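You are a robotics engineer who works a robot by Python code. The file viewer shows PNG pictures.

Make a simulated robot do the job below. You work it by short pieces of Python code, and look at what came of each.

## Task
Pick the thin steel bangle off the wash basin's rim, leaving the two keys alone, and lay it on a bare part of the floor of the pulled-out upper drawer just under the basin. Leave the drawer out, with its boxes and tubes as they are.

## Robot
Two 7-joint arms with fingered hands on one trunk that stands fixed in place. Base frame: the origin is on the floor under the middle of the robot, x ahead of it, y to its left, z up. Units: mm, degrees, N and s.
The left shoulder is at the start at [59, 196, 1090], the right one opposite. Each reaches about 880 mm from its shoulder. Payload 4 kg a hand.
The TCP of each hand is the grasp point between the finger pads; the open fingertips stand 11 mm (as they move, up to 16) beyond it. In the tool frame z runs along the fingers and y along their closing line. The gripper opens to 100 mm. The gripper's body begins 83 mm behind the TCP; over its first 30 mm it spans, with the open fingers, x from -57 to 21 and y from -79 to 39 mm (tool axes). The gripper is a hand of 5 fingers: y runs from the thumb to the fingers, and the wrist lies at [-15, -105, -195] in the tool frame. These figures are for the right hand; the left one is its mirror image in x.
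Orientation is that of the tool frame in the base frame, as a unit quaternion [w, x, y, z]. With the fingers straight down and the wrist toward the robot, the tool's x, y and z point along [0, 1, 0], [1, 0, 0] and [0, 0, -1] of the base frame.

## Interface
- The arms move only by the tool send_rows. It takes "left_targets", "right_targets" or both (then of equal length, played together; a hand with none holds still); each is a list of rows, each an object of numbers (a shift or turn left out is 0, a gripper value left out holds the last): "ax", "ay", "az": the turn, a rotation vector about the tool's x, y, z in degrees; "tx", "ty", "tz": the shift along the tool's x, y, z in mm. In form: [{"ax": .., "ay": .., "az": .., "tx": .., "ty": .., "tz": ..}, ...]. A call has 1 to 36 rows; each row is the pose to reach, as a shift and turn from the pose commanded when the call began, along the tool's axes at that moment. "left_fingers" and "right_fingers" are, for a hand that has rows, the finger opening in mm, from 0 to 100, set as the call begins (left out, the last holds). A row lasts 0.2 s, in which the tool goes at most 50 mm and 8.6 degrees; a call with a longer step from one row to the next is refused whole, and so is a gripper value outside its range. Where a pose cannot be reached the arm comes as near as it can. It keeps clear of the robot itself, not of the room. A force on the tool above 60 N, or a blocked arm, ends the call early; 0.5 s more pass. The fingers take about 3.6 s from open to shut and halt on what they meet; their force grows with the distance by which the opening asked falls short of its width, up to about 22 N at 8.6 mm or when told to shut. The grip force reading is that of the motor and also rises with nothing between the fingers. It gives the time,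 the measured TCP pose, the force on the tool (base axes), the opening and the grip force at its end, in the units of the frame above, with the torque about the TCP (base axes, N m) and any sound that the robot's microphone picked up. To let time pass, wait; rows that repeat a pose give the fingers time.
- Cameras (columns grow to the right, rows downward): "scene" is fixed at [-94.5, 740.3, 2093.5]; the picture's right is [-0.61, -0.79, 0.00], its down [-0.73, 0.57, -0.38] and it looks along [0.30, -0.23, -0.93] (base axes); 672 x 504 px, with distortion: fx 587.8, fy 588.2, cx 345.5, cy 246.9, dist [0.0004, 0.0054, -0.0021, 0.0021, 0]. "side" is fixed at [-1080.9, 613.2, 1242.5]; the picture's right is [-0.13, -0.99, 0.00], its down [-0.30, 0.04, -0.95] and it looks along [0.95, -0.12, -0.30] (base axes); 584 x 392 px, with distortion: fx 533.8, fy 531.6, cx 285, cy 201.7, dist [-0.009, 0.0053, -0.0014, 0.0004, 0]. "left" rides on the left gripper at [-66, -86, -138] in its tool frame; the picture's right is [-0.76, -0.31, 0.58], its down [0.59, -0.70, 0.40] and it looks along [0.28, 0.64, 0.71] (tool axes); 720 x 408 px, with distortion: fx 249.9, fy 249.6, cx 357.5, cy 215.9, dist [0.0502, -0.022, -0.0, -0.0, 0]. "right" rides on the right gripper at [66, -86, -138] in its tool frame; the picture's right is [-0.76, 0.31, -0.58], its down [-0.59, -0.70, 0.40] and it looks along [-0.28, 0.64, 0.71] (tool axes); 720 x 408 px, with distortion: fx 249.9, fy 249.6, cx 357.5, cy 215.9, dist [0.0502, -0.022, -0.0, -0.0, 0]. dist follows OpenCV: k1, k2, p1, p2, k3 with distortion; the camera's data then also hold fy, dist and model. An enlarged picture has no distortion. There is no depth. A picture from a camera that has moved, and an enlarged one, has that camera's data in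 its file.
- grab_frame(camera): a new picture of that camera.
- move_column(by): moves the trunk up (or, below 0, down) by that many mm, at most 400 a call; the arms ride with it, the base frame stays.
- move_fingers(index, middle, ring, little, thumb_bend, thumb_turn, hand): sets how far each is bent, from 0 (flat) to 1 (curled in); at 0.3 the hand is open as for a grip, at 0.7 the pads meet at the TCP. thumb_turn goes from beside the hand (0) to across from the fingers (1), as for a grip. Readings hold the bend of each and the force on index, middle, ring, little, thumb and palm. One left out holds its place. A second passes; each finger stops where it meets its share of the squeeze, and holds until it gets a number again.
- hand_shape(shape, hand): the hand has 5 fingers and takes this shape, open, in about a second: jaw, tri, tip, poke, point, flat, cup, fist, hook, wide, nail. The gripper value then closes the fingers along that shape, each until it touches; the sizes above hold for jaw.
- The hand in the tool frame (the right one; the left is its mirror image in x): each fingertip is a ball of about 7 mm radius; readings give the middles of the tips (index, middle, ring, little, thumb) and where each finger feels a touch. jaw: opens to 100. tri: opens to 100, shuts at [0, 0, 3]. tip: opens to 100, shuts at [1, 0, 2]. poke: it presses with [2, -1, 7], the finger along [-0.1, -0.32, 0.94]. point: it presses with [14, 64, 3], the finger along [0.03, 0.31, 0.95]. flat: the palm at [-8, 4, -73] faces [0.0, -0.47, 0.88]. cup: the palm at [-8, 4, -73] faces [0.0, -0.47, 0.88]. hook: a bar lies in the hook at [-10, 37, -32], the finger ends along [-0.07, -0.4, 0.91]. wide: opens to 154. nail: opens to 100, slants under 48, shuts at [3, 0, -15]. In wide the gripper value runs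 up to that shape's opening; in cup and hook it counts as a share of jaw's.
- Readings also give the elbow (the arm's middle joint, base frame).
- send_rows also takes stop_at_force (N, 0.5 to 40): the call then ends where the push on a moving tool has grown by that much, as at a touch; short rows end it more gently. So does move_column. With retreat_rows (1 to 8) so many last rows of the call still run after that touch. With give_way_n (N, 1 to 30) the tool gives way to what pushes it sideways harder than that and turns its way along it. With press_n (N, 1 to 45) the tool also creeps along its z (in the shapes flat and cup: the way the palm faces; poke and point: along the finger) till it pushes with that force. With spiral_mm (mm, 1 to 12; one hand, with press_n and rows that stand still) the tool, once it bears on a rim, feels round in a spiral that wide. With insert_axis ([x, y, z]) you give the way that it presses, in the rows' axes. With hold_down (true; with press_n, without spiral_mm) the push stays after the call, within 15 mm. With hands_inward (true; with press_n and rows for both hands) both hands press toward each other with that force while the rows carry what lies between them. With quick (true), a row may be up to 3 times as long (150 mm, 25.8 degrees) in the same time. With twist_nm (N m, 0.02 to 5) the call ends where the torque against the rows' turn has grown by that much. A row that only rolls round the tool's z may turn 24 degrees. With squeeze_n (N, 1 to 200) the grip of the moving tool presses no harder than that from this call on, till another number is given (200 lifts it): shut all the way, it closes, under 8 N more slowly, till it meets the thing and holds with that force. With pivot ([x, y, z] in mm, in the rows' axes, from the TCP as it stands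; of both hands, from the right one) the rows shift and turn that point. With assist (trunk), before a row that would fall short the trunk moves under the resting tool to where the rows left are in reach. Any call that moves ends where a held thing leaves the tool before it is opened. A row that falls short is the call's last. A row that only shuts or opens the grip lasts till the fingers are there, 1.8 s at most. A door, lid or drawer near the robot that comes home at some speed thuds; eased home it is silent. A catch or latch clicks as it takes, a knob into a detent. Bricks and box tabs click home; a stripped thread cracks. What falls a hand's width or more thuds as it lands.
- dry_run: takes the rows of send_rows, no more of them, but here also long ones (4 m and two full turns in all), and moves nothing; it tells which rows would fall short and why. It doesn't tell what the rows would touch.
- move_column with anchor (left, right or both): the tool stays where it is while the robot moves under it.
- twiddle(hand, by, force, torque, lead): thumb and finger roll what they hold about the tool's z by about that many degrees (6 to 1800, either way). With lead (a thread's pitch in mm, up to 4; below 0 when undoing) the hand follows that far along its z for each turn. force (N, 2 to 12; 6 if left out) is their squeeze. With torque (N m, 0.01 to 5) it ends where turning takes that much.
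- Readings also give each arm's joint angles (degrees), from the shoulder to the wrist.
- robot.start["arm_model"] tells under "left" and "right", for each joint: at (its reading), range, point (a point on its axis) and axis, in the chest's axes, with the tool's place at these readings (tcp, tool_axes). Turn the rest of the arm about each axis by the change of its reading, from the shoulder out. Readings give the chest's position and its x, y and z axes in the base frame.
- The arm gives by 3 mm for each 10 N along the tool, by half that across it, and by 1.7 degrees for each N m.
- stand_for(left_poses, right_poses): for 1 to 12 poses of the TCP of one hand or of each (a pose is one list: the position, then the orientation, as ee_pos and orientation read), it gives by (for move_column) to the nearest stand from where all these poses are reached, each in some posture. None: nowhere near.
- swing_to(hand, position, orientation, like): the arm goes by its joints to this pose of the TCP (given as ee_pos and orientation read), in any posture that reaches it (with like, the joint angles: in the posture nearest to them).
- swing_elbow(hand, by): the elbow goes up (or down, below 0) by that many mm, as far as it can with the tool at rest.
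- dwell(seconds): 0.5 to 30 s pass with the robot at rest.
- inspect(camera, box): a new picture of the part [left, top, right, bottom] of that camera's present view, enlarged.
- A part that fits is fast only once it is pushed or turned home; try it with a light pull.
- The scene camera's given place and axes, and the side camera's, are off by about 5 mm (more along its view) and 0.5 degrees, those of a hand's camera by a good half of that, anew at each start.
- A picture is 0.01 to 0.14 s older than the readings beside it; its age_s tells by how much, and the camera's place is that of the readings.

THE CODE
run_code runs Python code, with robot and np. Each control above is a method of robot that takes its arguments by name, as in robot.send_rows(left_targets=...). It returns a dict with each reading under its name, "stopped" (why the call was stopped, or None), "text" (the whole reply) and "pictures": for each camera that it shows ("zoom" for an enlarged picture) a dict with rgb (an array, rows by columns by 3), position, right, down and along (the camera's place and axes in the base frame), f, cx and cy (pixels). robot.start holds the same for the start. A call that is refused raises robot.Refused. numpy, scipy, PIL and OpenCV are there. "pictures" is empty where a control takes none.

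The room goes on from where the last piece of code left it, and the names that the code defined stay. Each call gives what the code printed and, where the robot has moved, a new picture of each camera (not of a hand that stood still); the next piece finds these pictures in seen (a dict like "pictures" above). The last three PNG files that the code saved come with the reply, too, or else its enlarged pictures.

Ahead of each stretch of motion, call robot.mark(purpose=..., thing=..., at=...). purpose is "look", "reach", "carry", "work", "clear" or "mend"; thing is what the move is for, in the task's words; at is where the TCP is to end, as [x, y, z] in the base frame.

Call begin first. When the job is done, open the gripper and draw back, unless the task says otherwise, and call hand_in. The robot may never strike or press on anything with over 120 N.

Request:
begin()

```text
The code runs in /workdir/runs/start0.
t: 0.0
left_ee_pos: [330.2, 442.7, 1121.5]
left_orientation: [-0.001, 0.707, 0.707, -0.001]
left_ft_force: [1.5, 0.4, -0.6]
left_moment: [-0.02, 0.04, 0.0]
left_grip_width: 100.0
left_finger_force: 0.0
left_shape: jaw
left_bend: [0.3, 0.3, 0.3, 0.3, 0.3, 0.98]
left_finger forces: [0.0, 0.0, 0.1, 0.0, 0.0, 0.0]
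left_fingertips: [[-6.0, 55.2, -0.3], [11.5, 57.2, 3.4], [28.0, 57.5, -0.4], [42.2, 52.5, -20.6], [0.3, -57.3, 3.0]]
left_joint angles: [5.8, 78.9, 60.3, 119.8, 92.9, -112.5, 21.8]
left_elbow: [75.3, 542.3, 1047.6]
right_ee_pos: [476.2, 92.6, 1101.1]
right_orientation: [0.0, 0.707, 0.707, 0.0]
right_ft_force: [-0.3, -0.9, 0.4]
right_moment: [0.02, -0.01, 0.01]
right_grip_width: 100.1
right_finger_force: 0.1
right_shape: jaw
right_bend: [0.3, 0.3, 0.3, 0.3, 0.3, 0.98]
right_finger forces: [0.0, 0.0, 0.0, 0.0, 0.1, 0.0]
right_fingertips: [[5.5, 55.3, 0.2], [-10.9, 57.1, 4.2], [-27.7, 57.1, 0.4], [-42.4, 52.9, -20.5], [0.1, -57.7, 2.1]]
right_joint angles: [121.7, 11.5, -79.9, 102.2, -100.8, 99.8, -91.3]
right_elbow: [365.6, -234.5, 1234.6]
trunk travel left (down, up): [-289.0, 458.0]
chest position: [38.3, 0.2, 1092.1]
chest axes: [[0.9914, 0.0002, -0.1311], [-0.0002, 1.0, -0.0002], [0.1311, 0.0002, 0.9914]]
at 0 s; pictures: scene, right, left, side
```

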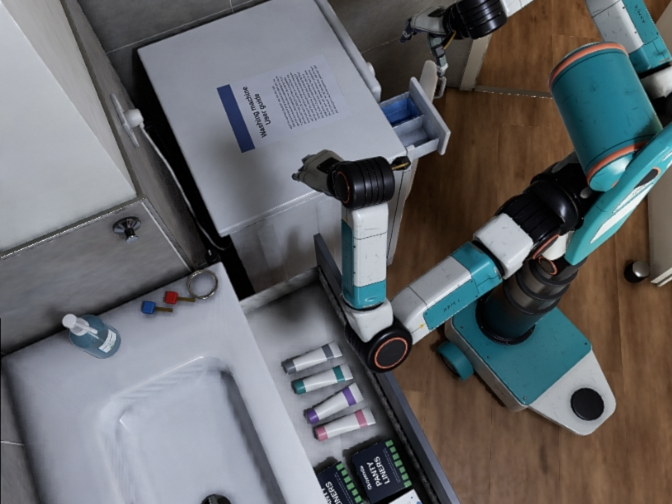

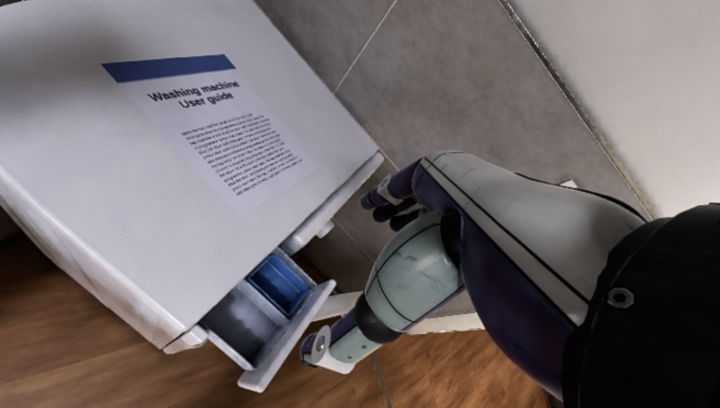

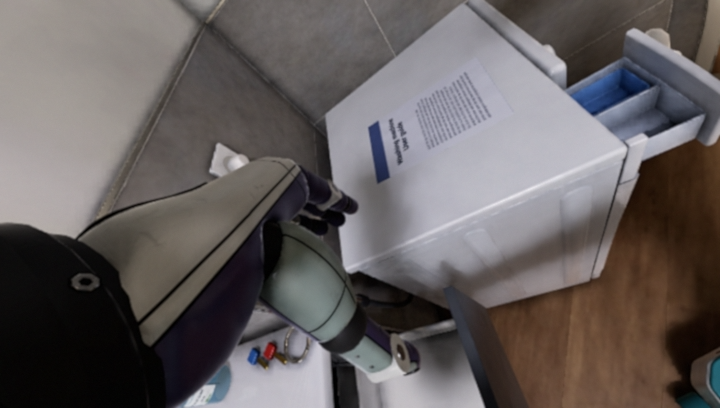

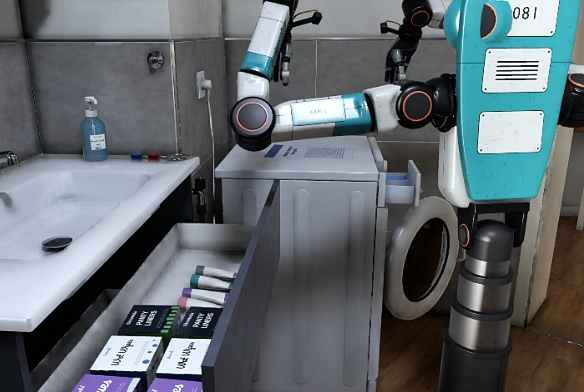

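```python
from PIL import Image
import cv2
print(robot.start.keys())
for k,v in robot.start['pictures'].items():
    print(k,{a:(b if a!='rgb' else b.shape) for a,b in v.items()})
print(robot.start['arm_model'])
def zoom(cam,box,name):
    r=robot.inspect(camera=cam,box=box)
    p=r['pictures']['zoom']
    Image.fromarray(p['rgb']).save(name)
    print(name,{a:(b if a!='rgb' else b.shape) for a,b in p.items()})
    return p
z1=zoom('scene',[130,245,242,329],'z1.png')
z2=zoom('left',[230,310,350,378],'z2.png')
z3=zoom('side',[115,125,213,191],'z3.png')
```

```text
dict_keys(['stopped', 'text', 't', 'left_ee_pos', 'left_orientation', 'left_ft_force', 'left_moment', 'left_grip_width', 'left_finger_force', 'left_shape', 'left_bend', 'left_finger forces', 'left_fingertips', 'left_joint angles', 'left_elbow', 'right_ee_pos', 'right_orientation', 'right_ft_force', 'right_moment', 'right_grip_width', 'right_finger_force', 'right_shape', 'right_bend', 'right_finger forces', 'right_fingertips', 'right_joint angles', 'right_elbow', 'trunk travel left (down, up)', 'chest position', 'chest axes', 'pictures', 'arm_model'])
scene {'position': array([ -94.5,  740.3, 2093.5]), 'right': array([-0.6147, -0.7888,  0.    ]), 'down': array([-0.7305,  0.5693, -0.3772]), 'along': array([ 0.2975, -0.2318, -0.9261]), 'f': 587.8, 'cx': 345.5, 'cy': 246.9, 'fy': 588.2, 'dist': array([ 0.0004,  0.0054, -0.0021,  0.0021,  0.    ]), 'model': 'radial', 'age_s': 0.022, 'rgb': (504, 672, 3)}
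right {'position': array([ 388.3,  158.7, 1238.2]), 'right': array([ 0.3075, -0.7567,  0.5769]), 'down': array([-0.7033, -0.5891, -0.3979]), 'along': array([ 0.641 , -0.2834, -0.7134]), 'f': 249.9, 'cx': 357.5, 'cy': 215.9, 'fy': 249.6, 'dist': array([ 0.0502, -0.022 , -0.    , -0.    ,  0.    ]), 'model': 'radial', 'age_s': 0.027, 'rgb': (408, 720, 3)}
left {'position': array([ 243.4,  378. , 1259.5]), 'right': array([-0.3077, -0.7572, -0.5761]), 'down': array([-0.7029,  0.589 , -0.3988]), 'along': array([ 0.6413,  0.2822, -0.7135]), 'f': 249.9, 'cx': 357.5, 'cy': 215.9, 'fy': 249.6, 'dist': array([ 0.0502, -0.022 , -0.    , -0.    ,  0.    ]), 'model': 'radial', 'age_s': 0.036, 'rgb': (408, 720, 3)}
side {'position': array([-1080.9,   613.2,  1242.5]), 'right': array([-0.1253, -0.9921,  0.    ]), 'down': array([-0.3019,  0.0381, -0.9526]), 'along': array([ 0.9451, -0.1193, -0.3043]), 'f': 533.8, 'cx': 285.0, 'cy': 201.7, 'fy': 531.6, 'dist': array([-0.009 ,  0.0053, -0.0014,  0.0004,  0.    ]), 'model': 'radial', 'age_s': 0.027, 'rgb': (392, 584, 3)}
{'left': {'at': [5.8, 78.86, 60.3, 119.85, 92.9, -112.51, 21.78], 'range': [[-66.0, 170.0], [-23.0, 147.0], [-147.0, 147.0], [2.0, 144.0], [-164.0, 164.0], [-115.0, 115.0], [-172.0, 172.0]], 'point': [[19.5, 125.0, 0.3], [19.5, 196.0, 0.3], [21.6, 297.0, -19.5], [38.6, 537.8, -38.3], [80.1, 531.5, 58.9], [153.9, 457.6, 247.3], [192.5, 457.6, 208.1]], 'axis': [[0.0, -1.0, -0.0002], [0.9948, 0.0, 0.1014], [-0.0196, -0.9812, 0.192], [0.9135, -0.0956, -0.3955], [-0.3428, 0.3429, -0.8746], [-0.2651, -0.9285, -0.2601], [-0.7013, 0.0006, 0.7128]], 'slides': [False, False, False, False, False, False, False], 'tcp': [283.7, 442.5, 67.8], 'tool_axes': [[0.0007, 1.0, -0.0001], [0.9914, -0.0007, 0.1311], [0.1311, -0.0002, -0.9914]]},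 'right': {'at': [121.71, 11.47, -79.92, 102.2, -100.84, 99.8, -91.32], 'range': [[-66.0, 170.0], [-23.0, 147.0], [-147.0, 147.0], [2.0, 144.0], [-164.0, 164.0], [-115.0, 115.0], [-172.0, 172.0]], 'point': [[19.6, -125.4, 0.2], [19.6, -196.4, 0.2], [105.4, -216.9, 53.3], [307.9, -235.3, 184.8], [322.7, -135.1, 215.6], [300.4, 77.1, 245.2], [339.0, 77.1, 206.0]], 'axis': [[0.0, -1.0, -0.0002], [0.5259, 0.0002, -0.8505], [0.8336, -0.1989, 0.5154], [-0.5474, -0.1717, 0.8191], [-0.1034, 0.9851, 0.1374], [-0.7127, 0.023, -0.7011], [0.7013, 0.0003, -0.7129]], 'slides': [False, False, False, False, False, False, False], 'tcp': [430.2, 92.1, 65.7], 'tool_axes': [[-0.0002, 1.0, 0.0002], [0.9914, 0.0002, 0.1311], [0.1311, 0.0002, -0.9914]]}}
z1.png {'position': array([ -94.5,  740.3, 2093.5]), 'right': array([-0.6147, -0.7888,  0.    ]), 'down': array([-0.7305,  0.5693, -0.3772]), 'along': array([ 0.2975, -0.2318, -0.9261]), 'f': 3511.0, 'cx': 1290.6, 'cy': 12.4, 'age_s': 0.022, 'rgb': (506, 672, 3)}
z2.png {'position': array([ 243.4,  378. , 1259.5]), 'right': array([-0.3077, -0.7572, -0.5761]), 'down': array([-0.7029,  0.589 , -0.3988]), 'along': array([ 0.6413,  0.2822, -0.7135]), 'f': 1523.3, 'cx': 764.8, 'cy': -563.5, 'age_s': 0.036, 'rgb': (411, 720, 3)}
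z3.png {'position': array([-1080.9,   613.2,  1242.5]), 'right': array([-0.1253, -0.9921,  0.    ]), 'down': array([-0.3019,  0.0381, -0.9526]), 'along': array([ 0.9451, -0.1193, -0.3043]), 'f': 3151.8, 'cx': 1007.0, 'cy': 454.6, 'age_s': 0.027, 'rgb': (391, 584, 3)}
at 0 s; pictures: z1.png, z2.png, z3.png
```

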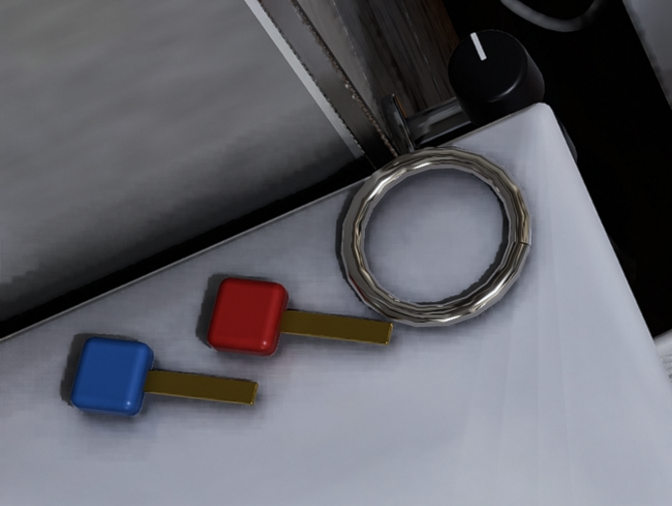

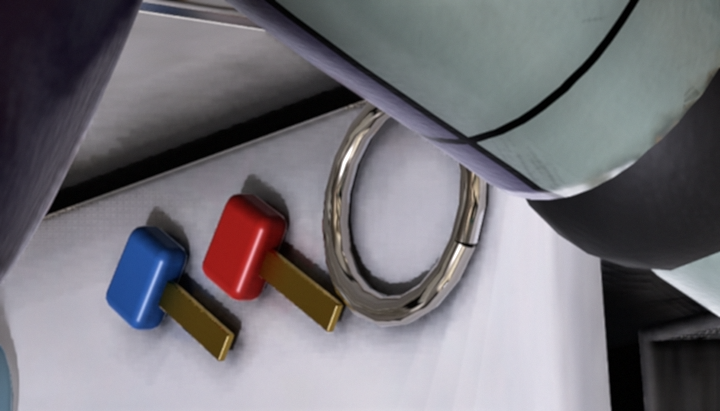

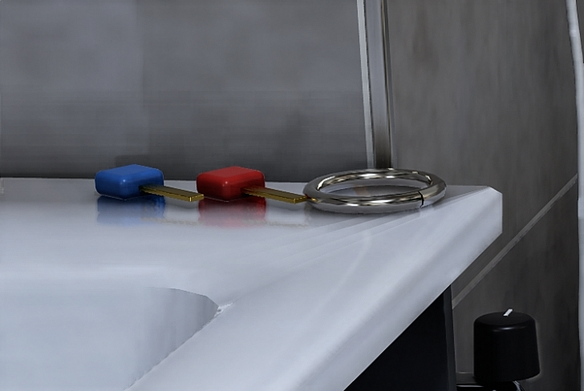

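```python
np.set_printoptions(precision=1,suppress=True)
def ray(p,u,v):
    if 'dist' in p:
        K=np.array([[p['f'],0,p['cx']],[0,p['fy'],p['cy']],[0,0,1]])
        x,y=cv2.undistortPoints(np.array([[[u,v]]],float),K,np.array(p['dist'],float))[0,0]
    else:
        x,y=(u-p['cx'])/p['f'],(v-p['cy'])/p['f']
    d=p['right']*x+p['down']*y+p['along']
    return np.array(p['position'],float),d/np.linalg.norm(d)
def tri(*obs):
    A=np.zeros((3,3));b=np.zeros(3);R=[ray(*o) for o in obs]
    for o,d in R:
        M=np.eye(3)-np.outer(d,d);A+=M;b+=M@o
    X=np.linalg.solve(A,b)
    return X,np.array([np.linalg.norm(np.cross(X-o,d)) for o,d in R])
def onz(p,u,v,z):
    o,d=ray(p,u,v);return o+d*(z-o[2])/d[2]
def proj(p,X):
    X=np.atleast_2d(X).astype(float)-p['position']
    c=np.stack([X@p['right'],X@p['down'],X@p['along']],1)
    if 'dist' in p:
        K=np.array([[p['f'],0,p['cx']],[0,p['fy'],p['cy']],[0,0,1]])
        return cv2.projectPoints(c,np.zeros(3),np.zeros(3),K,np.array(p['dist'],float))[0][:,0]
    return np.stack([c[:,0]/c[:,2]*p['f']+p['cx'],c[:,1]/c[:,2]*p['f']+p['cy']],1)
print('red tip',tri((z1,391,333),(z2,336,317),(z3,301,198)))
print('blue tip',tri((z1,256,393),(z2,228,347),(z3,196,196)))
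print('red head',tri((z1,246,315),(z2,238,245),(z3,230,172)))
print('blue head',tri((z1,111,376),(z2,140,275),(z3,129,170)))
print('seam',tri((z1,522,243),(z2,467,244),(z3,421,195)))
print('ring c',tri((z1,436,236),(z2,405,205),(z3,374,190)))
print('corner',tri((z1,545,103),(z3,495,187)))
S=robot.start['pictures']
z4=zoom('scene',[215,220,455,400],'z4.png')
z5=zoom('side',[130,170,330,330],'z5.png')
z6=zoom('left',[320,260,560,408],'z6.png')
```

```text
red tip (array([388.8, 762.7, 904.9]), array([5.9, 4.1, 4.2]))
blue tip (array([399.5, 811.8, 904.5]), array([5.8, 4.5, 4.5]))
red head (array([424.2, 798.6, 909.5]), array([6.6, 5.2, 5. ]))
blue head (array([434.8, 847.3, 909.3]), array([7.1, 5.4, 5.4]))
seam (array([387.3, 707.5, 905.1]), array([5.9, 4.1, 4.3]))
ring c (array([408.8, 730.5, 903.3]), array([5.5, 4.1, 4.2]))
corner (array([426.5, 674.6, 902.4]), array([2.6, 2.6]))
z4.png {'position': array([ -94.5,  740.3, 2093.5]), 'right': array([-0.6, -0.8,  0. ]), 'down': array([-0.7,  0.6, -0.4]), 'along': array([ 0.3, -0.2, -0.9]), 'f': 1643.9, 'cx': 366.1, 'cy': 75.7, 'age_s': 0.022, 'rgb': (506, 672, 3)}
z5.png {'position': array([-1080.9,   613.2,  1242.5]), 'right': array([-0.1, -1. ,  0. ]), 'down': array([-0.3,  0. , -1. ]), 'along': array([ 0.9, -0.1, -0.3]), 'f': 1297.1, 'cx': 425.9, 'cy': 77.3, 'age_s': 0.027, 'rgb': (391, 584, 3)}
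z6.png {'position': array([ 243.4,  378. , 1259.5]), 'right': array([-0.3, -0.8, -0.6]), 'down': array([-0.7,  0.6, -0.4]), 'along': array([ 0.6,  0.3, -0.7]), 'f': 708.8, 'cx': 132.2, 'cy': -122.5, 'age_s': 0.036, 'rgb': (411, 720, 3)}
at 0 s; pictures: z4.png, z5.png, z6.png
```

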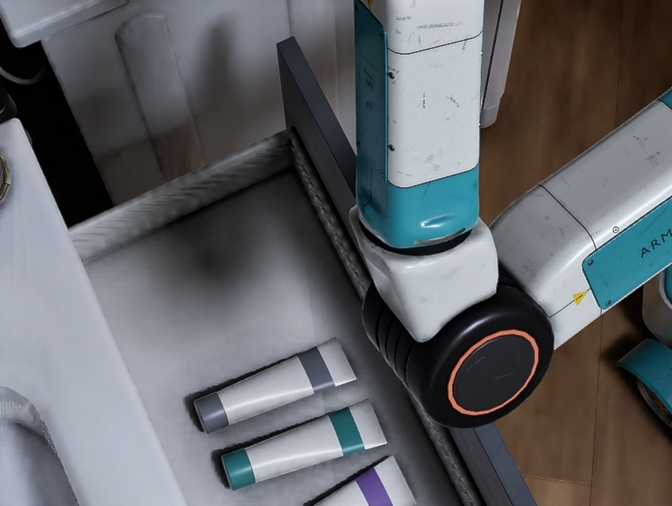

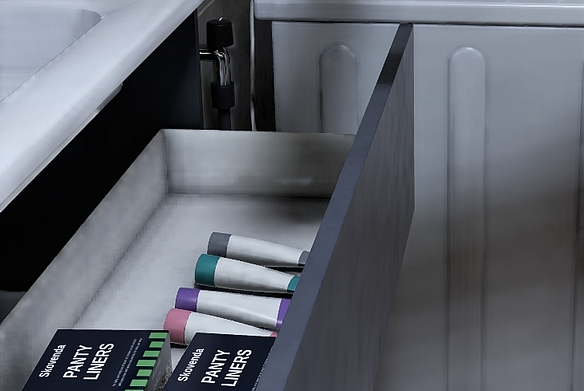

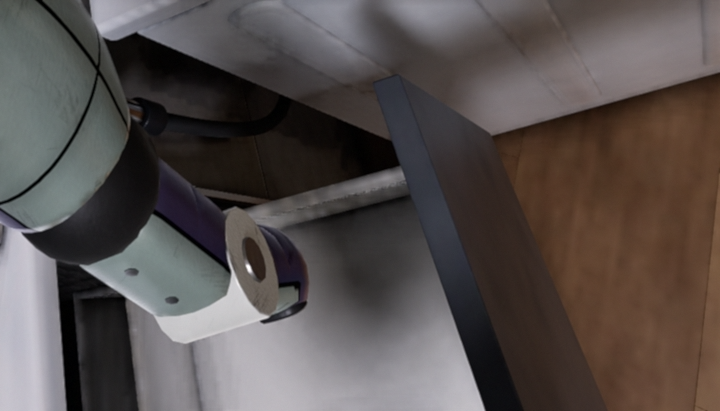

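```python
print('front top corner inner',tri((z4,277,43),(z5,400,24),(z6,375,82)))
print('front top corner outer',tri((z4,294,37),(z5,413,24),(z6,397,74)))
print('grey cap top',tri((z4,207,412),(z5,219,235)))
print('green cap top',tri((z4,235,469),(z5,207,257)))
print('side wall top (z4 line) & z5')
for z in (700,720,740,760,780):
    print(z,onz(z4,288,130,z),onz(z4,70,228,z),onz(z5,163,129,z),onz(z5,355,135,z),onz(z6,400,168,z),onz(z6,245,208,z))
print('floor')
for z in (620,640,660,680,700):
    print(z,onz(z4,294,165,z),onz(z4,85,262,z),onz(z5,168,194,z),onz(z5,330,199,z),onz(z6,408,196,z),onz(z6,280,226,z))
print('basin edge')
for uv in [(221,262),(270,380),(322,500),(2,358)]:
    print(onz(S['scene'],*uv,900))
for uv in [(200,157),(32,320)]:
    print(onz(S['side'],*uv,900))
print('front edge')
for uv in [(314,235),(385,375),(448,503)]:
    print(onz(S['scene'],*uv,850))
for n in ('scene','side','left'):
    Image.fromarray(S[n]['rgb']).resize((S[n]['rgb'].shape[1]*2,S[n]['rgb'].shape[0]*2),Image.LANCZOS).save(n+'.png')
```

```text
front top corner inner (array([379.8, 460.9, 837. ]), array([5.4, 2.5, 3.6]))
front top corner outer (array([376. , 446.7, 837.8]), array([5.6, 2.8, 3.3]))
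grey cap top (array([202.2, 679. , 661.4]), array([5.6, 5.6]))
green cap top (array([147.8, 689.2, 662.2]), array([5., 5.]))
side wall top (z4 line) & z5
700 [354.7 479.7 700. ] [399.3 686.7 700. ] [438.3 745.2 700. ] [387.8 514.  700. ] [364.5 499.4 700. ] [392.8 624.3 700. ]
720 [348.3 483.4 720. ] [392.2 687.5 720. ] [382.3 740.4 720. ] [333.6 517.7 720. ] [360.2 495.1 720. ] [387.4 615.5 720. ]
740 [341.8 487.2 740. ] [385.1 688.2 740. ] [326.3 735.5 740. ] [279.5 521.3 740. ] [355.9 490.7 740. ] [382.1 606.7 740. ]
760 [335.4 490.9 760. ] [378. 689. 760.] [270.3 730.6 760. ] [225.3 525.  760. ] [351.5 486.4 760. ] [376.7 597.9 760. ]
780 [328.9 494.7 780. ] [370.9 689.8 780. ] [214.2 725.8 780. ] [171.2 528.6 780. ] [347.2 482.  780. ] [371.4 589.1 780. ]
floor
620 [348.8 481.5 620. ] [391.9 691.  620. ] [424.  743.1 620. ] [383.4 546.2 620. ] [361.2 522.4 620. ] [387.2 635.1 620. ]
640 [342.8 485.  640. ] [385.3 691.7 640. ] [375.7 738.9 640. ] [336.3 548.3 640. ] [357.5 517.9 640. ] [382.7 627.  640. ]
660 [336.8 488.5 660. ] [378.7 692.4 660. ] [327.3 734.8 660. ] [289.3 550.5 660. ] [353.8 513.4 660. ] [378.2 619.  660. ]
680 [330.7 492.  680. ] [372.1 693.  680. ] [279.  730.6 680. ] [242.3 552.7 680. ] [350.1 508.9 680. ] [373.7 610.9 680. ]
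700 [324.7 495.5 700. ] [365.5 693.7 700. ] [230.6 726.4 700. ] [195.2 554.8 700. ] [346.5 504.4 700. ] [369.2 602.9 700. ]
basin edge
[427.2 676.8 900. ]
[154.4 739.  900. ]
[-86.6 790.4 900. ]
[ 526.5 1145.9  900. ]
[431.9 667.4 900. ]
[-460.4  852.2  900. ]
front edge
[372.9 468.1 850. ]
[ 25.1 542.2 850. ]
[-240.6  602.6  850. ]
at 0 s; pictures: scene.png, side.png, left.png
```

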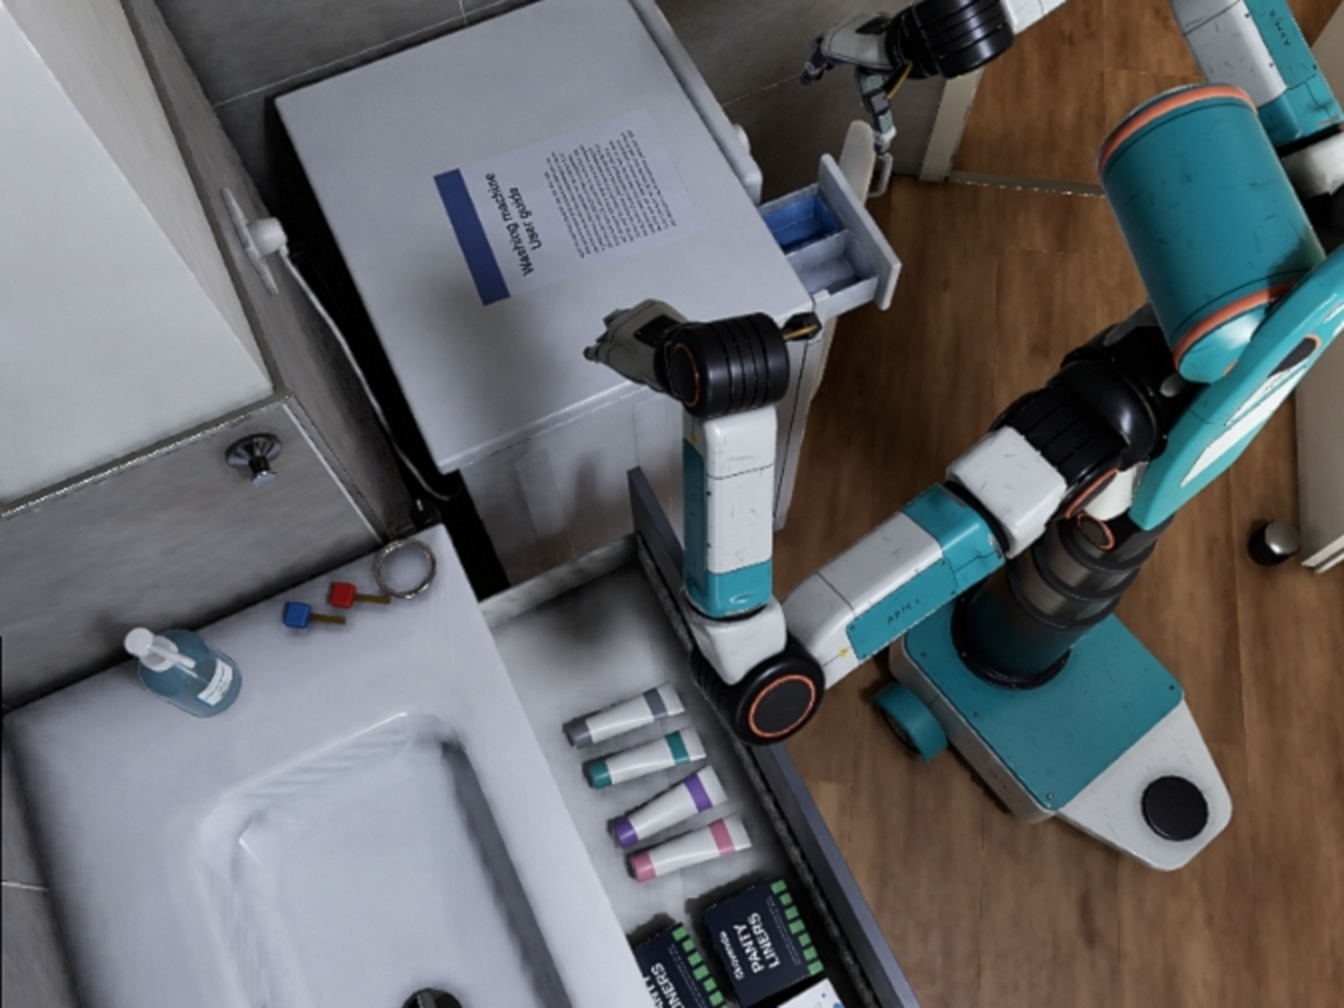

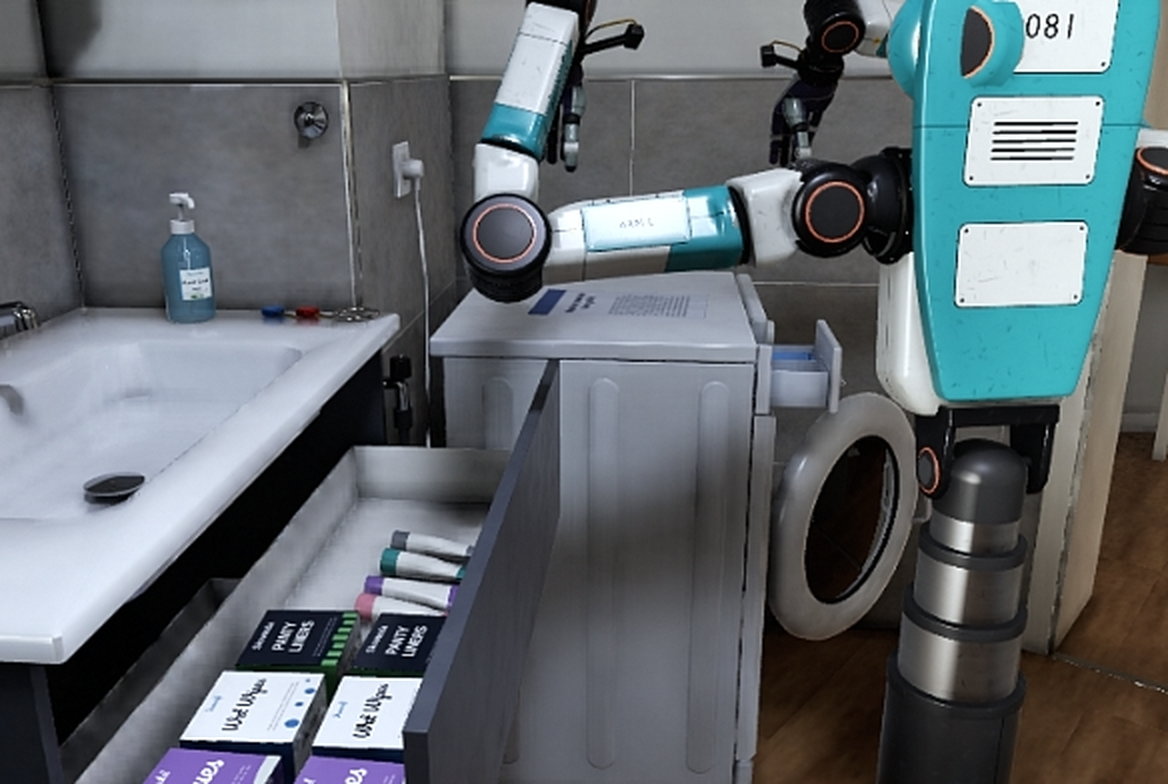

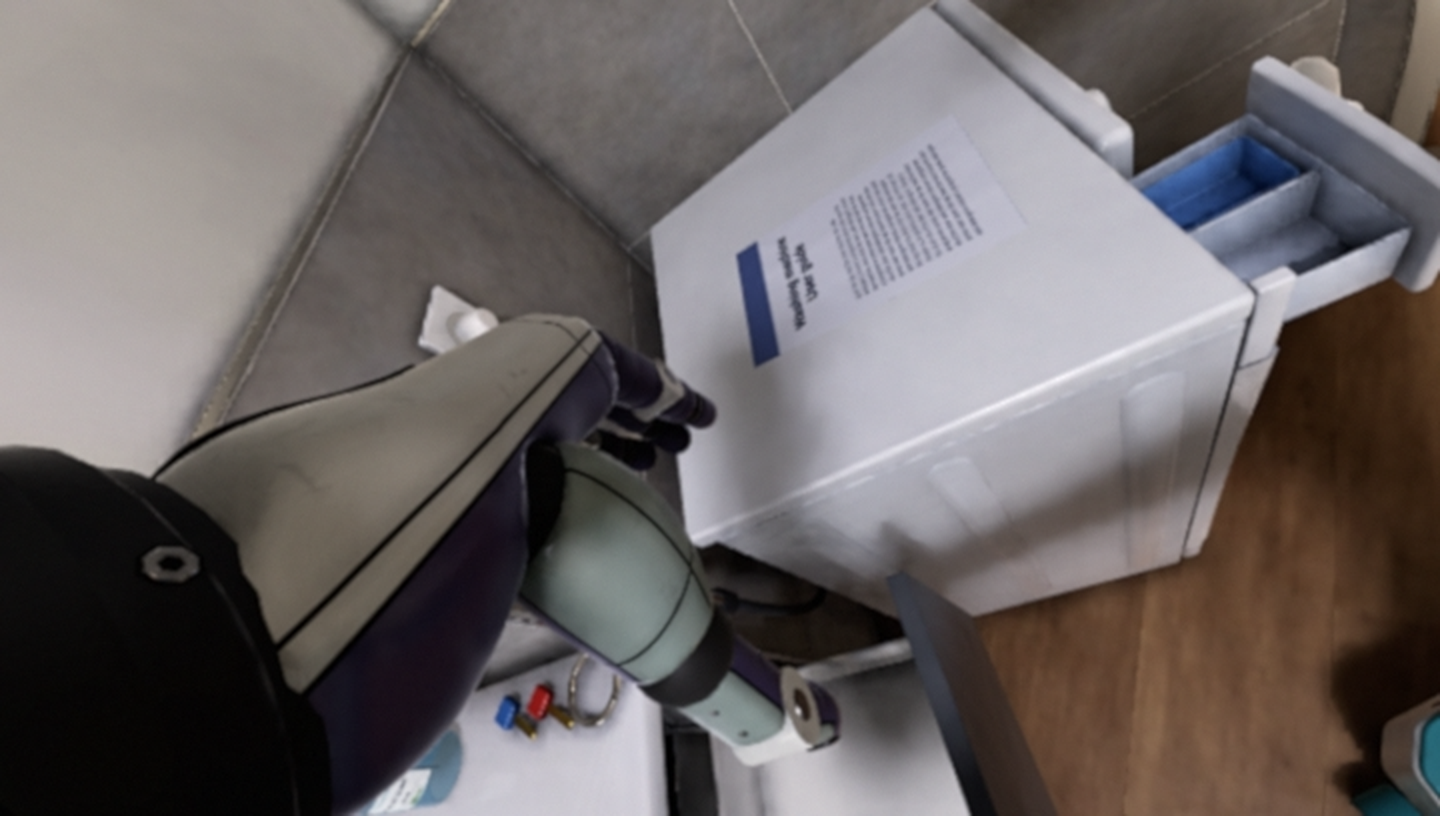

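```python
from scipy.spatial.transform import Rotation as Rot
from scipy.optimize import least_squares
th=np.radians(-12.2)
A_=np.array([np.cos(th),np.sin(th),0]);B_=np.array([-np.sin(th),np.cos(th),0]);Z_=np.array([0,0,1.])
RM=np.stack([A_,B_,Z_])
ab=lambda X:RM@np.asarray(X,float)
xy=lambda X:RM.T@np.asarray(X,float)
sc,sd,lf=S['scene'],S['side'],S['left']
for n,o in {'wall corner top':((sc,144,198),(sd,172.5,41)),'hook':((sc,131,236),(sd,155,60)),'plug':((sc,135,117),(sd,207,84),(lf,238,161)),
 'wm corner':((sc,221,236),(sd,216,169),(lf,346,270)),'soap top':((sc,70,321),(sd,90,97))}.items():
    X,e=tri(*o);print(n,X,ab(X),e)
for n,X in {'ring':[408.8,730.5,903.3],'redtip':[388.8,762.7,904.9],'redhead':[424.2,798.6,909.5],'corner':[426.5,674.6,902.4],'front':[379.8,460.9,837.],'grey':[202.2,679.,661.4]}.items(): print(n,ab(X))
AM=robot.start['arm_model']['left']
def fk(q,st):
    pts=np.array(AM['point'],float);ax=np.array(AM['axis'],float);tcp=np.array(AM['tcp'],float);T=np.array(AM['tool_axes'],float)
    for i in range(7):
        R=Rot.from_rotvec(ax[i]/np.linalg.norm(ax[i])*np.radians(q[i]-AM['at'][i])).as_matrix()
        p=pts[i].copy()
        pts[i+1:]=(pts[i+1:]-p)@R.T+p;ax[i+1:]=ax[i+1:]@R.T;tcp=R@(tcp-p)+p;T=T@R.T
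    C=np.array(st['chest axes'],float);c=np.array(st['chest position'],float)
    return pts@C+c,tcp@C+c,(T@C).T
print(fk(robot.start['left_joint angles'],robot.start))
def Rdown(phi):
    h=np.radians(phi)+th
    y=np.array([np.cos(h),np.sin(h),0]);z=np.array([0,0,-1.]);return np.stack([np.cross(y,z),y,z],1)
def q2R(q): return Rot.from_quat([q[1],q[2],q[3],q[0]]).as_matrix()
def R2q(R):
    q=Rot.from_matrix(R).as_quat();return [q[3],q[0],q[1],q[2]]
def mkrows(P0,R0,poses):
    out=[]
    for P,R in poses:
        t=R0.T@(np.asarray(P)-P0);r=np.degrees(Rot.from_matrix(R0.T@R).as_rotvec())
        out.append(dict(tx=float(t[0]),ty=float(t[1]),tz=float(t[2]),ax=float(r[0]),ay=float(r[1]),az=float(r[2])))
    return out
P0=np.array(robot.start['left_ee_pos']);R0=q2R(robot.start['left_orientation'])
ps=[([383,714,950],Rdown(45)),([383,714,900],Rdown(45)),([383,714,960],Rdown(45)),(xy([160,660,950]),Rdown(20)),(xy([130,660,640]),Rdown(15))]
r=robot.dry_run(left_targets=mkrows(P0,R0,ps));print(r)
z7=zoom('scene',[100,180,240,300],'z7.png')
z8=zoom('side',[225,0,345,100],'z8.png')
z9=zoom('scene',[280,130,420,235],'z9.png')
```

```text
wall corner top [ 462.3  729.7 1218.6] [ 297.7  810.9 1218.6] [2.6 2.6]
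hook [ 444.5  781.2 1169.6] [ 269.4  857.5 1169.6] [5.7 5.7]
plug [ 727.9  645.5 1076.4] [ 575.   784.8 1076.4] [5.3 2.8 3.1]
wm corner [515.  627.5 837.6] [370.8 722.2 837.6] [11.6  5.8  7.6]
soap top [ 422.4  956.1 1075.9] [ 210.8 1023.8 1075.9] [4.9 4.9]
ring [245.2 800.4 903.3]
redtip [218.8 827.6 904.9]
redhead [245.9 870.2 909.5]
corner [274.3 749.5 902.4]
front [273.8 530.8 837. ]
grey [ 54.1 706.4 661.4]
(array([[  57.6,  125.2, 1089.8],
       [  57.6,  196.2, 1089.8],
       [  57.1,  297.2, 1069.9],
       [  71.4,  538. , 1049.2],
       [ 125.3,  531.8, 1140.1],
       [ 223.3,  458. , 1317.2],
       [ 256.4,  458. , 1273.3]]), array([ 328.4,  442.9, 1122.3]), array([[-0.,  1.,  0.],
       [ 1.,  0., -0.],
       [-0.,  0., -1.]]))
{'stopped': None, 'text': 'every row is in reach\nleft fingertips at the last pose, as now bent (base frame): [[323.0, 614.0, 640.0], [324.0, 631.0, 636.0], [324.0, 648.0, 640.0], [318.0, 663.0, 661.0], [210.0, 615.0, 637.0]]', 'every row is in reach': '', 'left fingertips at the last pose, as now bent (base frame)': [[323.0, 614.0, 640.0], [324.0, 631.0, 636.0], [324.0, 648.0, 640.0], [318.0, 663.0, 661.0], [210.0, 615.0, 637.0]], 'pictures': {}}
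z7.png {'position': array([ -94.5,  740.3, 2093.5]), 'right': array([-0.6, -0.8,  0. ]), 'down': array([-0.7,  0.6, -0.4]), 'along': array([ 0.3, -0.2, -0.9]), 'f': 2472.8, 'cx': 1075.9, 'cy': 280.9, 'age_s': 0.022, 'rgb': (506, 672, 3)}
z8.png {'position': array([-1080.9,   613.2,  1242.5]), 'right': array([-0.1, -1. ,  0. ]), 'down': array([-0.3,  0. , -1. ]), 'along': array([ 0.9, -0.1, -0.3]), 'f': 2081.1, 'cx': 292.1, 'cy': 789.3, 'age_s': 0.027, 'rgb': (391, 584, 3)}
z9.png {'position': array([ -94.5,  740.3, 2093.5]), 'right': array([-0.6, -0.8,  0. ]), 'down': array([-0.7,  0.6, -0.4]), 'along': array([ 0.3, -0.2, -0.9]), 'f': 2821.6, 'cx': 314.5, 'cy': 561.3, 'age_s': 0.022, 'rgb': (506, 672, 3)}
at 0 s; pictures: scene, side, z7.png, z8.png, z9.png
```

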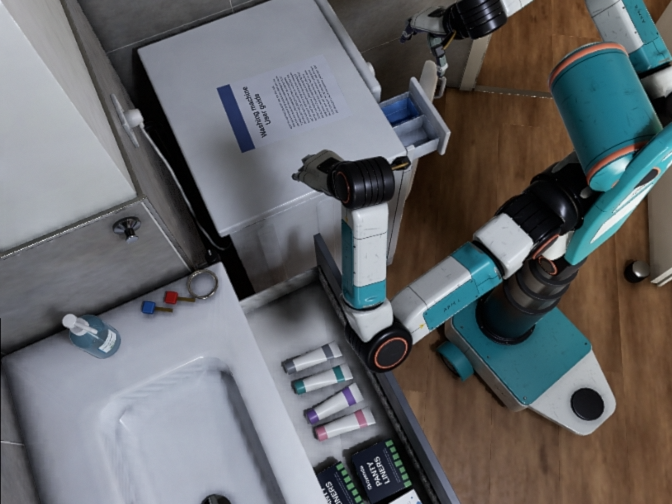

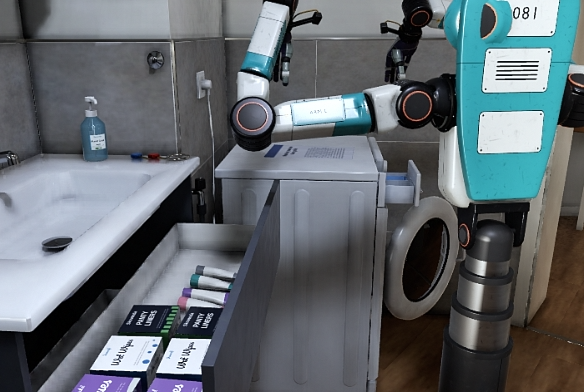

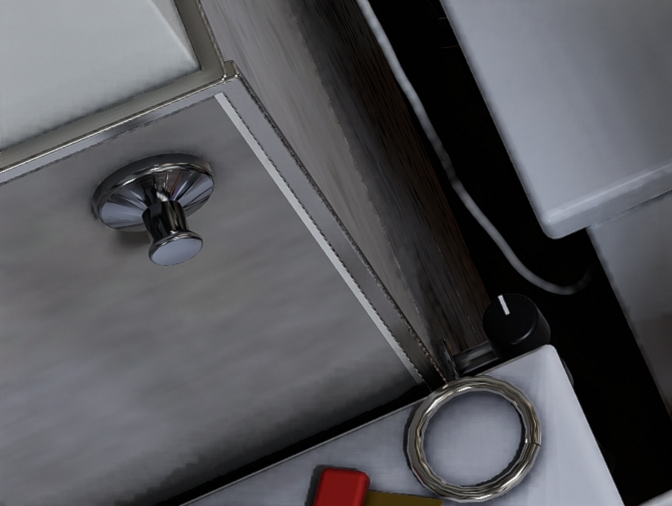

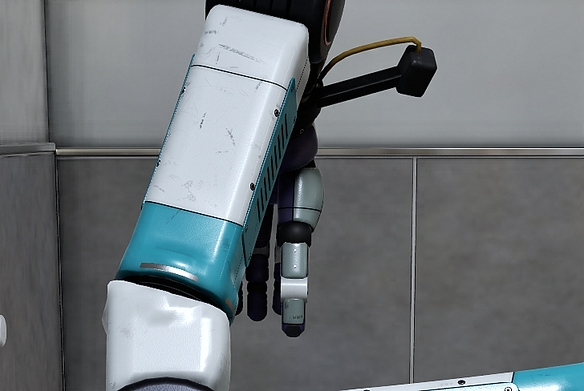

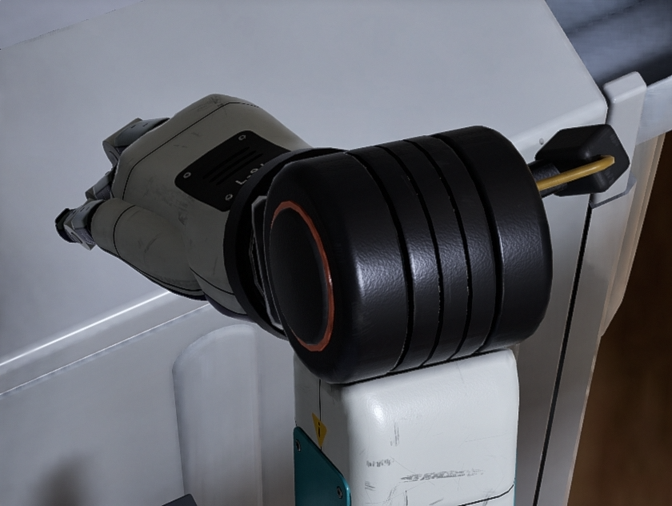

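```python
lo,hi=np.array(AM['range']).T
def ik(P,R,q,st,n=30):
    q=np.array(q,float)
    def err(q):
        _,t,T=fk(q,st);return np.r_[(P-t),Rot.from_matrix(R@T.T).as_rotvec()*300]
    for _ in range(n):
        e=err(q)
        if np.linalg.norm(e)<0.3:break
        J=np.stack([(e-err(q+np.eye(7)[i]*0.1))/0.1 for i in range(7)],1)
        q=np.clip(q+J.T@np.linalg.solve(J@J.T+1e-2*np.eye(6),e),lo,hi)
    return q
def lin(Pa,Ra,Pb,Rb,n):
    rv=Rot.from_matrix(Ra.T@Rb).as_rotvec()
    return [(np.asarray(Pa)+(np.asarray(Pb)-np.asarray(Pa))*s,Ra@Rot.from_rotvec(rv*s).as_matrix()) for s in np.arange(1,n+1)/n]
st=robot.start;q=np.array(st['left_joint angles']);Pa,Ra=P0,R0
for Pb,Rb in ps:
    for P,R in lin(Pa,Ra,Pb,Rb,8): q=ik(P,R,q,st)
    pts,t,T=fk(q,st);print(ab(Pb),q,'elbow',ab(pts[3]),'wrist',ab(pts[5]));Pa,Ra=Pb,Rb
tips=np.array(st['left_fingertips'])@R0.T+P0
for p,n in ((z8,'z8'),(z9,'z9'),(lf,'lf')):
    im=p['rgb'].copy()
    for u,v in proj(p,tips): cv2.circle(im,(int(round(u)),int(round(v))),2,(255,0,0),-1)
    Image.fromarray(im).save(n+'o.png')
```

```text
[223.5 778.8 950. ] [ -1.3  67.3  50.6  84.8  54.9 -87.9   4.2] elbow [-51.9 522.7 977.4] wrist [ 138.5  715.  1145. ]
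[223.5 778.8 900. ] [ -2.9  62.4  49.3  85.6  52.6 -83.5   3.2] elbow [-57.2 510.3 949.7] wrist [ 138.5  715.  1095. ]
[223.5 778.8 960. ] [ -0.9  68.4  50.8  84.5  55.4 -88.7   4.4] elbow [-50.7 525.  983.5] wrist [ 138.5  715.  1155. ]
[160. 660. 950.] [  -7.2   52.5   70.6  107.6   67.  -106.5  -14.1] elbow [-83.2 479.1 907.1] wrist [  56.1  638.1 1145. ]
[130. 660. 640.] [-11.2  25.9  58.8  89.6  57.8 -75.9 -49.9] elbow [-100.6  356.4  803.3] wrist [ 24.6 647.3 835. ]
at 0 s; pictures: z8o.png, z9o.png, lfo.png
```

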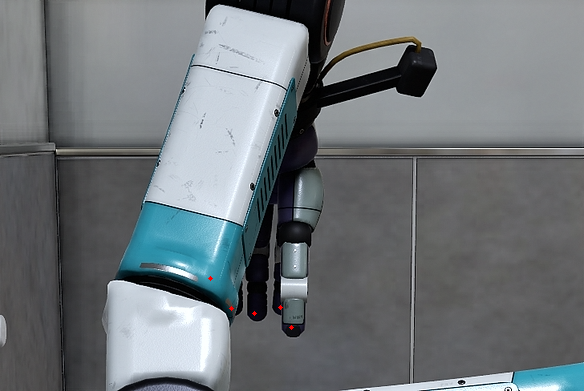

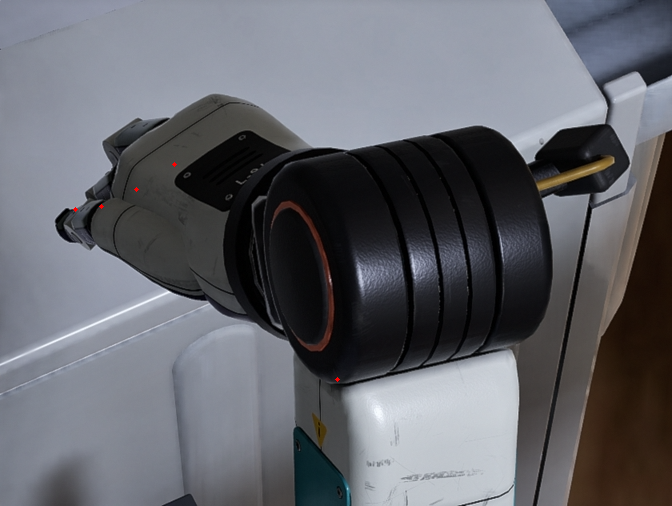

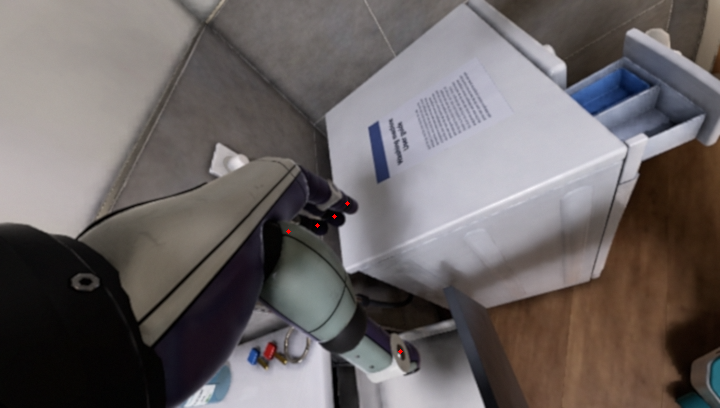

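```python
boxes={'front':([-650,513,620],[278,533,840]),'basin':([-640,745,872],[280,1240,902]),'cab':([-630,765,300],[272,1240,872]),'wall':([290,800,0],[900,1300,2400]),
 'side':([226,530,630],[245,805,725]),'wm':([360,100,0],[970,730,850]),'hook':([262,830,1140],[300,885,1200]),'soap':([170,985,900],[250,1065,1080]),'tubes':([-150,550,630],[72,720,668])}
def dbox(p,b):
    return np.linalg.norm(np.maximum(0,np.maximum(np.array(b[0])-p,p-np.array(b[1]))))
def spheres(q,st):
    pts,t,T=fk(q,st);L=[]
    for s in np.linspace(0,1,7):
        L.append(('upper',pts[2]+(pts[3]-pts[2])*s,50));L.append(('fore',pts[4]+(pts[5]-pts[4])*s,44));L.append(('fore0',pts[3]+(pts[4]-pts[3])*s,50))
    L+=[('elbow',pts[3],65),('wrist',pts[5],52),('flange',pts[6],42),('cam',t+T@[-70,-92,-145],24),('palm',t+T@[15,-25,-105],42),('knuckle',t+T@[0,20,-70],27),('knuckle',t+T@[35,20,-70],27),('thumb',t+T@[0,-35,-55],22)]
    return L
def clear(q,st,k=3):
    D={}
    for n,p,r in spheres(q,st):
        for bn,b in boxes.items():
            d=dbox(ab(p),b)-r;D[(n,bn)]=min(D.get((n,bn),1e9),d)
    return [(a,round(b)) for a,b in sorted(D.items(),key=lambda x:x[1])[:k]]
def null(q,st):
    def f(q):
        _,t,T=fk(q,st);return t,T
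    t0,T0=f(q);J=[]
    for i in range(7):
        t,T=f(q+np.eye(7)[i]*0.1);J.append(np.r_[t-t0,Rot.from_matrix(T@T0.T).as_rotvec()*300])
    return np.linalg.svd(np.array(J).T)[2][-1]
Pp,Rp=np.array([383,714,960.]),Rdown(35)
q=np.array(st['left_joint angles'])
for P,R in lin(P0,R0,Pp,Rp,8): q=ik(P,R,q,st)
n0=null(q,st)
if fk(q+n0,st)[0][3][2]<fk(q,st)[0][3][2]: n0=-n0
cands=[]
for i in range(50):
    n=null(q,st);n*=np.sign(n@n0);n0=n
    q=ik(Pp,Rp,q+5*n,st)
    if i%5==4:
        cands.append(q.copy());print(len(cands)-1,'pre',q,'elbow',ab(fk(q,st)[0][3]))
        q2=q.copy();Pa,Ra=Pp,Rp
        for Pb,Rb in [(xy([130,670,940]),Rdown(25)),(xy([125,665,640]),Rdown(20))]:
            for P,R in lin(Pa,Ra,Pb,Rb,6): q2=ik(P,R,q2,st)
            Pa,Ra=Pb,Rb
        print('    place',q2,ab(fk(q2,st)[0][3]),clear(q2,st))
```

```text
0 pre [-19.5  73.4  60.   80.6  70.3 -80.8  -3.7] elbow [ -75.4  528.6 1018. ]
    place [-19.4  29.7  54.1  90.6  62.1 -66.5 -40.6] [-136.7  366.8  826.7] [(('fore', 'front'), -44), (('fore0', 'front'), -1), (('cam', 'front'), 11)]
1 pre [-39.4  75.8  72.   80.6  76.8 -74.8  -1.9] elbow [ -90.9  528.7 1044.4]
    place [-30.6  37.3  47.5  90.6  71.2 -54.6 -34.7] [-173.4  394.   872.8] [(('fore', 'front'), -39), (('fore0', 'front'), -20), (('cam', 'front'), 11)]
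2 pre [-59.2  76.7  85.2  80.6  82.2 -69.8  -0.9] elbow [-100.5  527.8 1068. ]
    place [-43.8  47.3  41.4  90.6  81.8 -40.  -29.9] [-193.6  430.9  935.8] [(('fore', 'front'), -3), (('fore0', 'front'), 5), (('cam', 'front'), 11)]
3 pre [-66.   76.8  89.9  80.6  84.  -68.1  -0.7] elbow [-103.   527.4 1075.9]
    place [-48.9  51.2  39.8  90.6  86.1 -34.5 -29. ] [-194.4  444.7  959.5] [(('cam', 'front'), 11), (('fore', 'front'), 11), (('thumb', 'tubes'), 12)]
4 pre [-66.   76.8  89.9  80.6  84.  -68.1  -0.7] elbow [-103.   527.4 1075.9]
    place [-48.9  51.2  39.8  90.6  86.1 -34.5 -29. ] [-194.4  444.7  959.5] [(('cam', 'front'), 11), (('fore', 'front'), 11), (('thumb', 'tubes'), 12)]
5 pre [-66.   76.8  89.9  80.6  84.  -68.1  -0.7] elbow [-103.   527.4 1075.9]
    place [-48.9  51.2  39.8  90.6  86.1 -34.5 -29. ] [-194.4  444.7  959.5] [(('cam', 'front'), 11), (('fore', 'front'), 11), (('thumb', 'tubes'), 12)]
6 pre [-66.   76.8  89.9  80.6  84.  -68.1  -0.7] elbow [-103.   527.4 1075.9]
    place [-48.9  51.2  39.8  90.6  86.1 -34.5 -29. ] [-194.4  444.7  959.5] [(('cam', 'front'), 11), (('fore', 'front'), 11), (('thumb', 'tubes'), 12)]
7 pre [-66.   76.8  89.9  80.6  84.  -68.1  -0.7] elbow [-103.   527.4 1075.9]
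    place [-48.9  51.2  39.8  90.6  86.1 -34.5 -29. ] [-194.4  444.7  959.5] [(('cam', 'front'), 11), (('fore', 'front'), 11), (('thumb', 'tubes'), 12)]
8 pre [-66.   76.8  89.9  80.6  84.  -68.1  -0.7] elbow [-103.   527.4 1075.9]
    place [-48.9  51.2  39.8  90.6  86.1 -34.5 -29. ] [-194.4  444.7  959.5] [(('cam', 'front'), 11), (('fore', 'front'), 11), (('thumb', 'tubes'), 12)]
9 pre [-66.   76.8  89.9  80.6  84.  -68.1  -0.7] elbow [-103.   527.4 1075.9]
    place [-48.9  51.2  39.8  90.6  86.1 -34.5 -29. ] [-194.4  444.7  959.5] [(('cam', 'front'), 11), (('fore', 'front'), 11), (('thumb', 'tubes'), 12)]
at 0 s; pictures: none, as the robot has not moved
```

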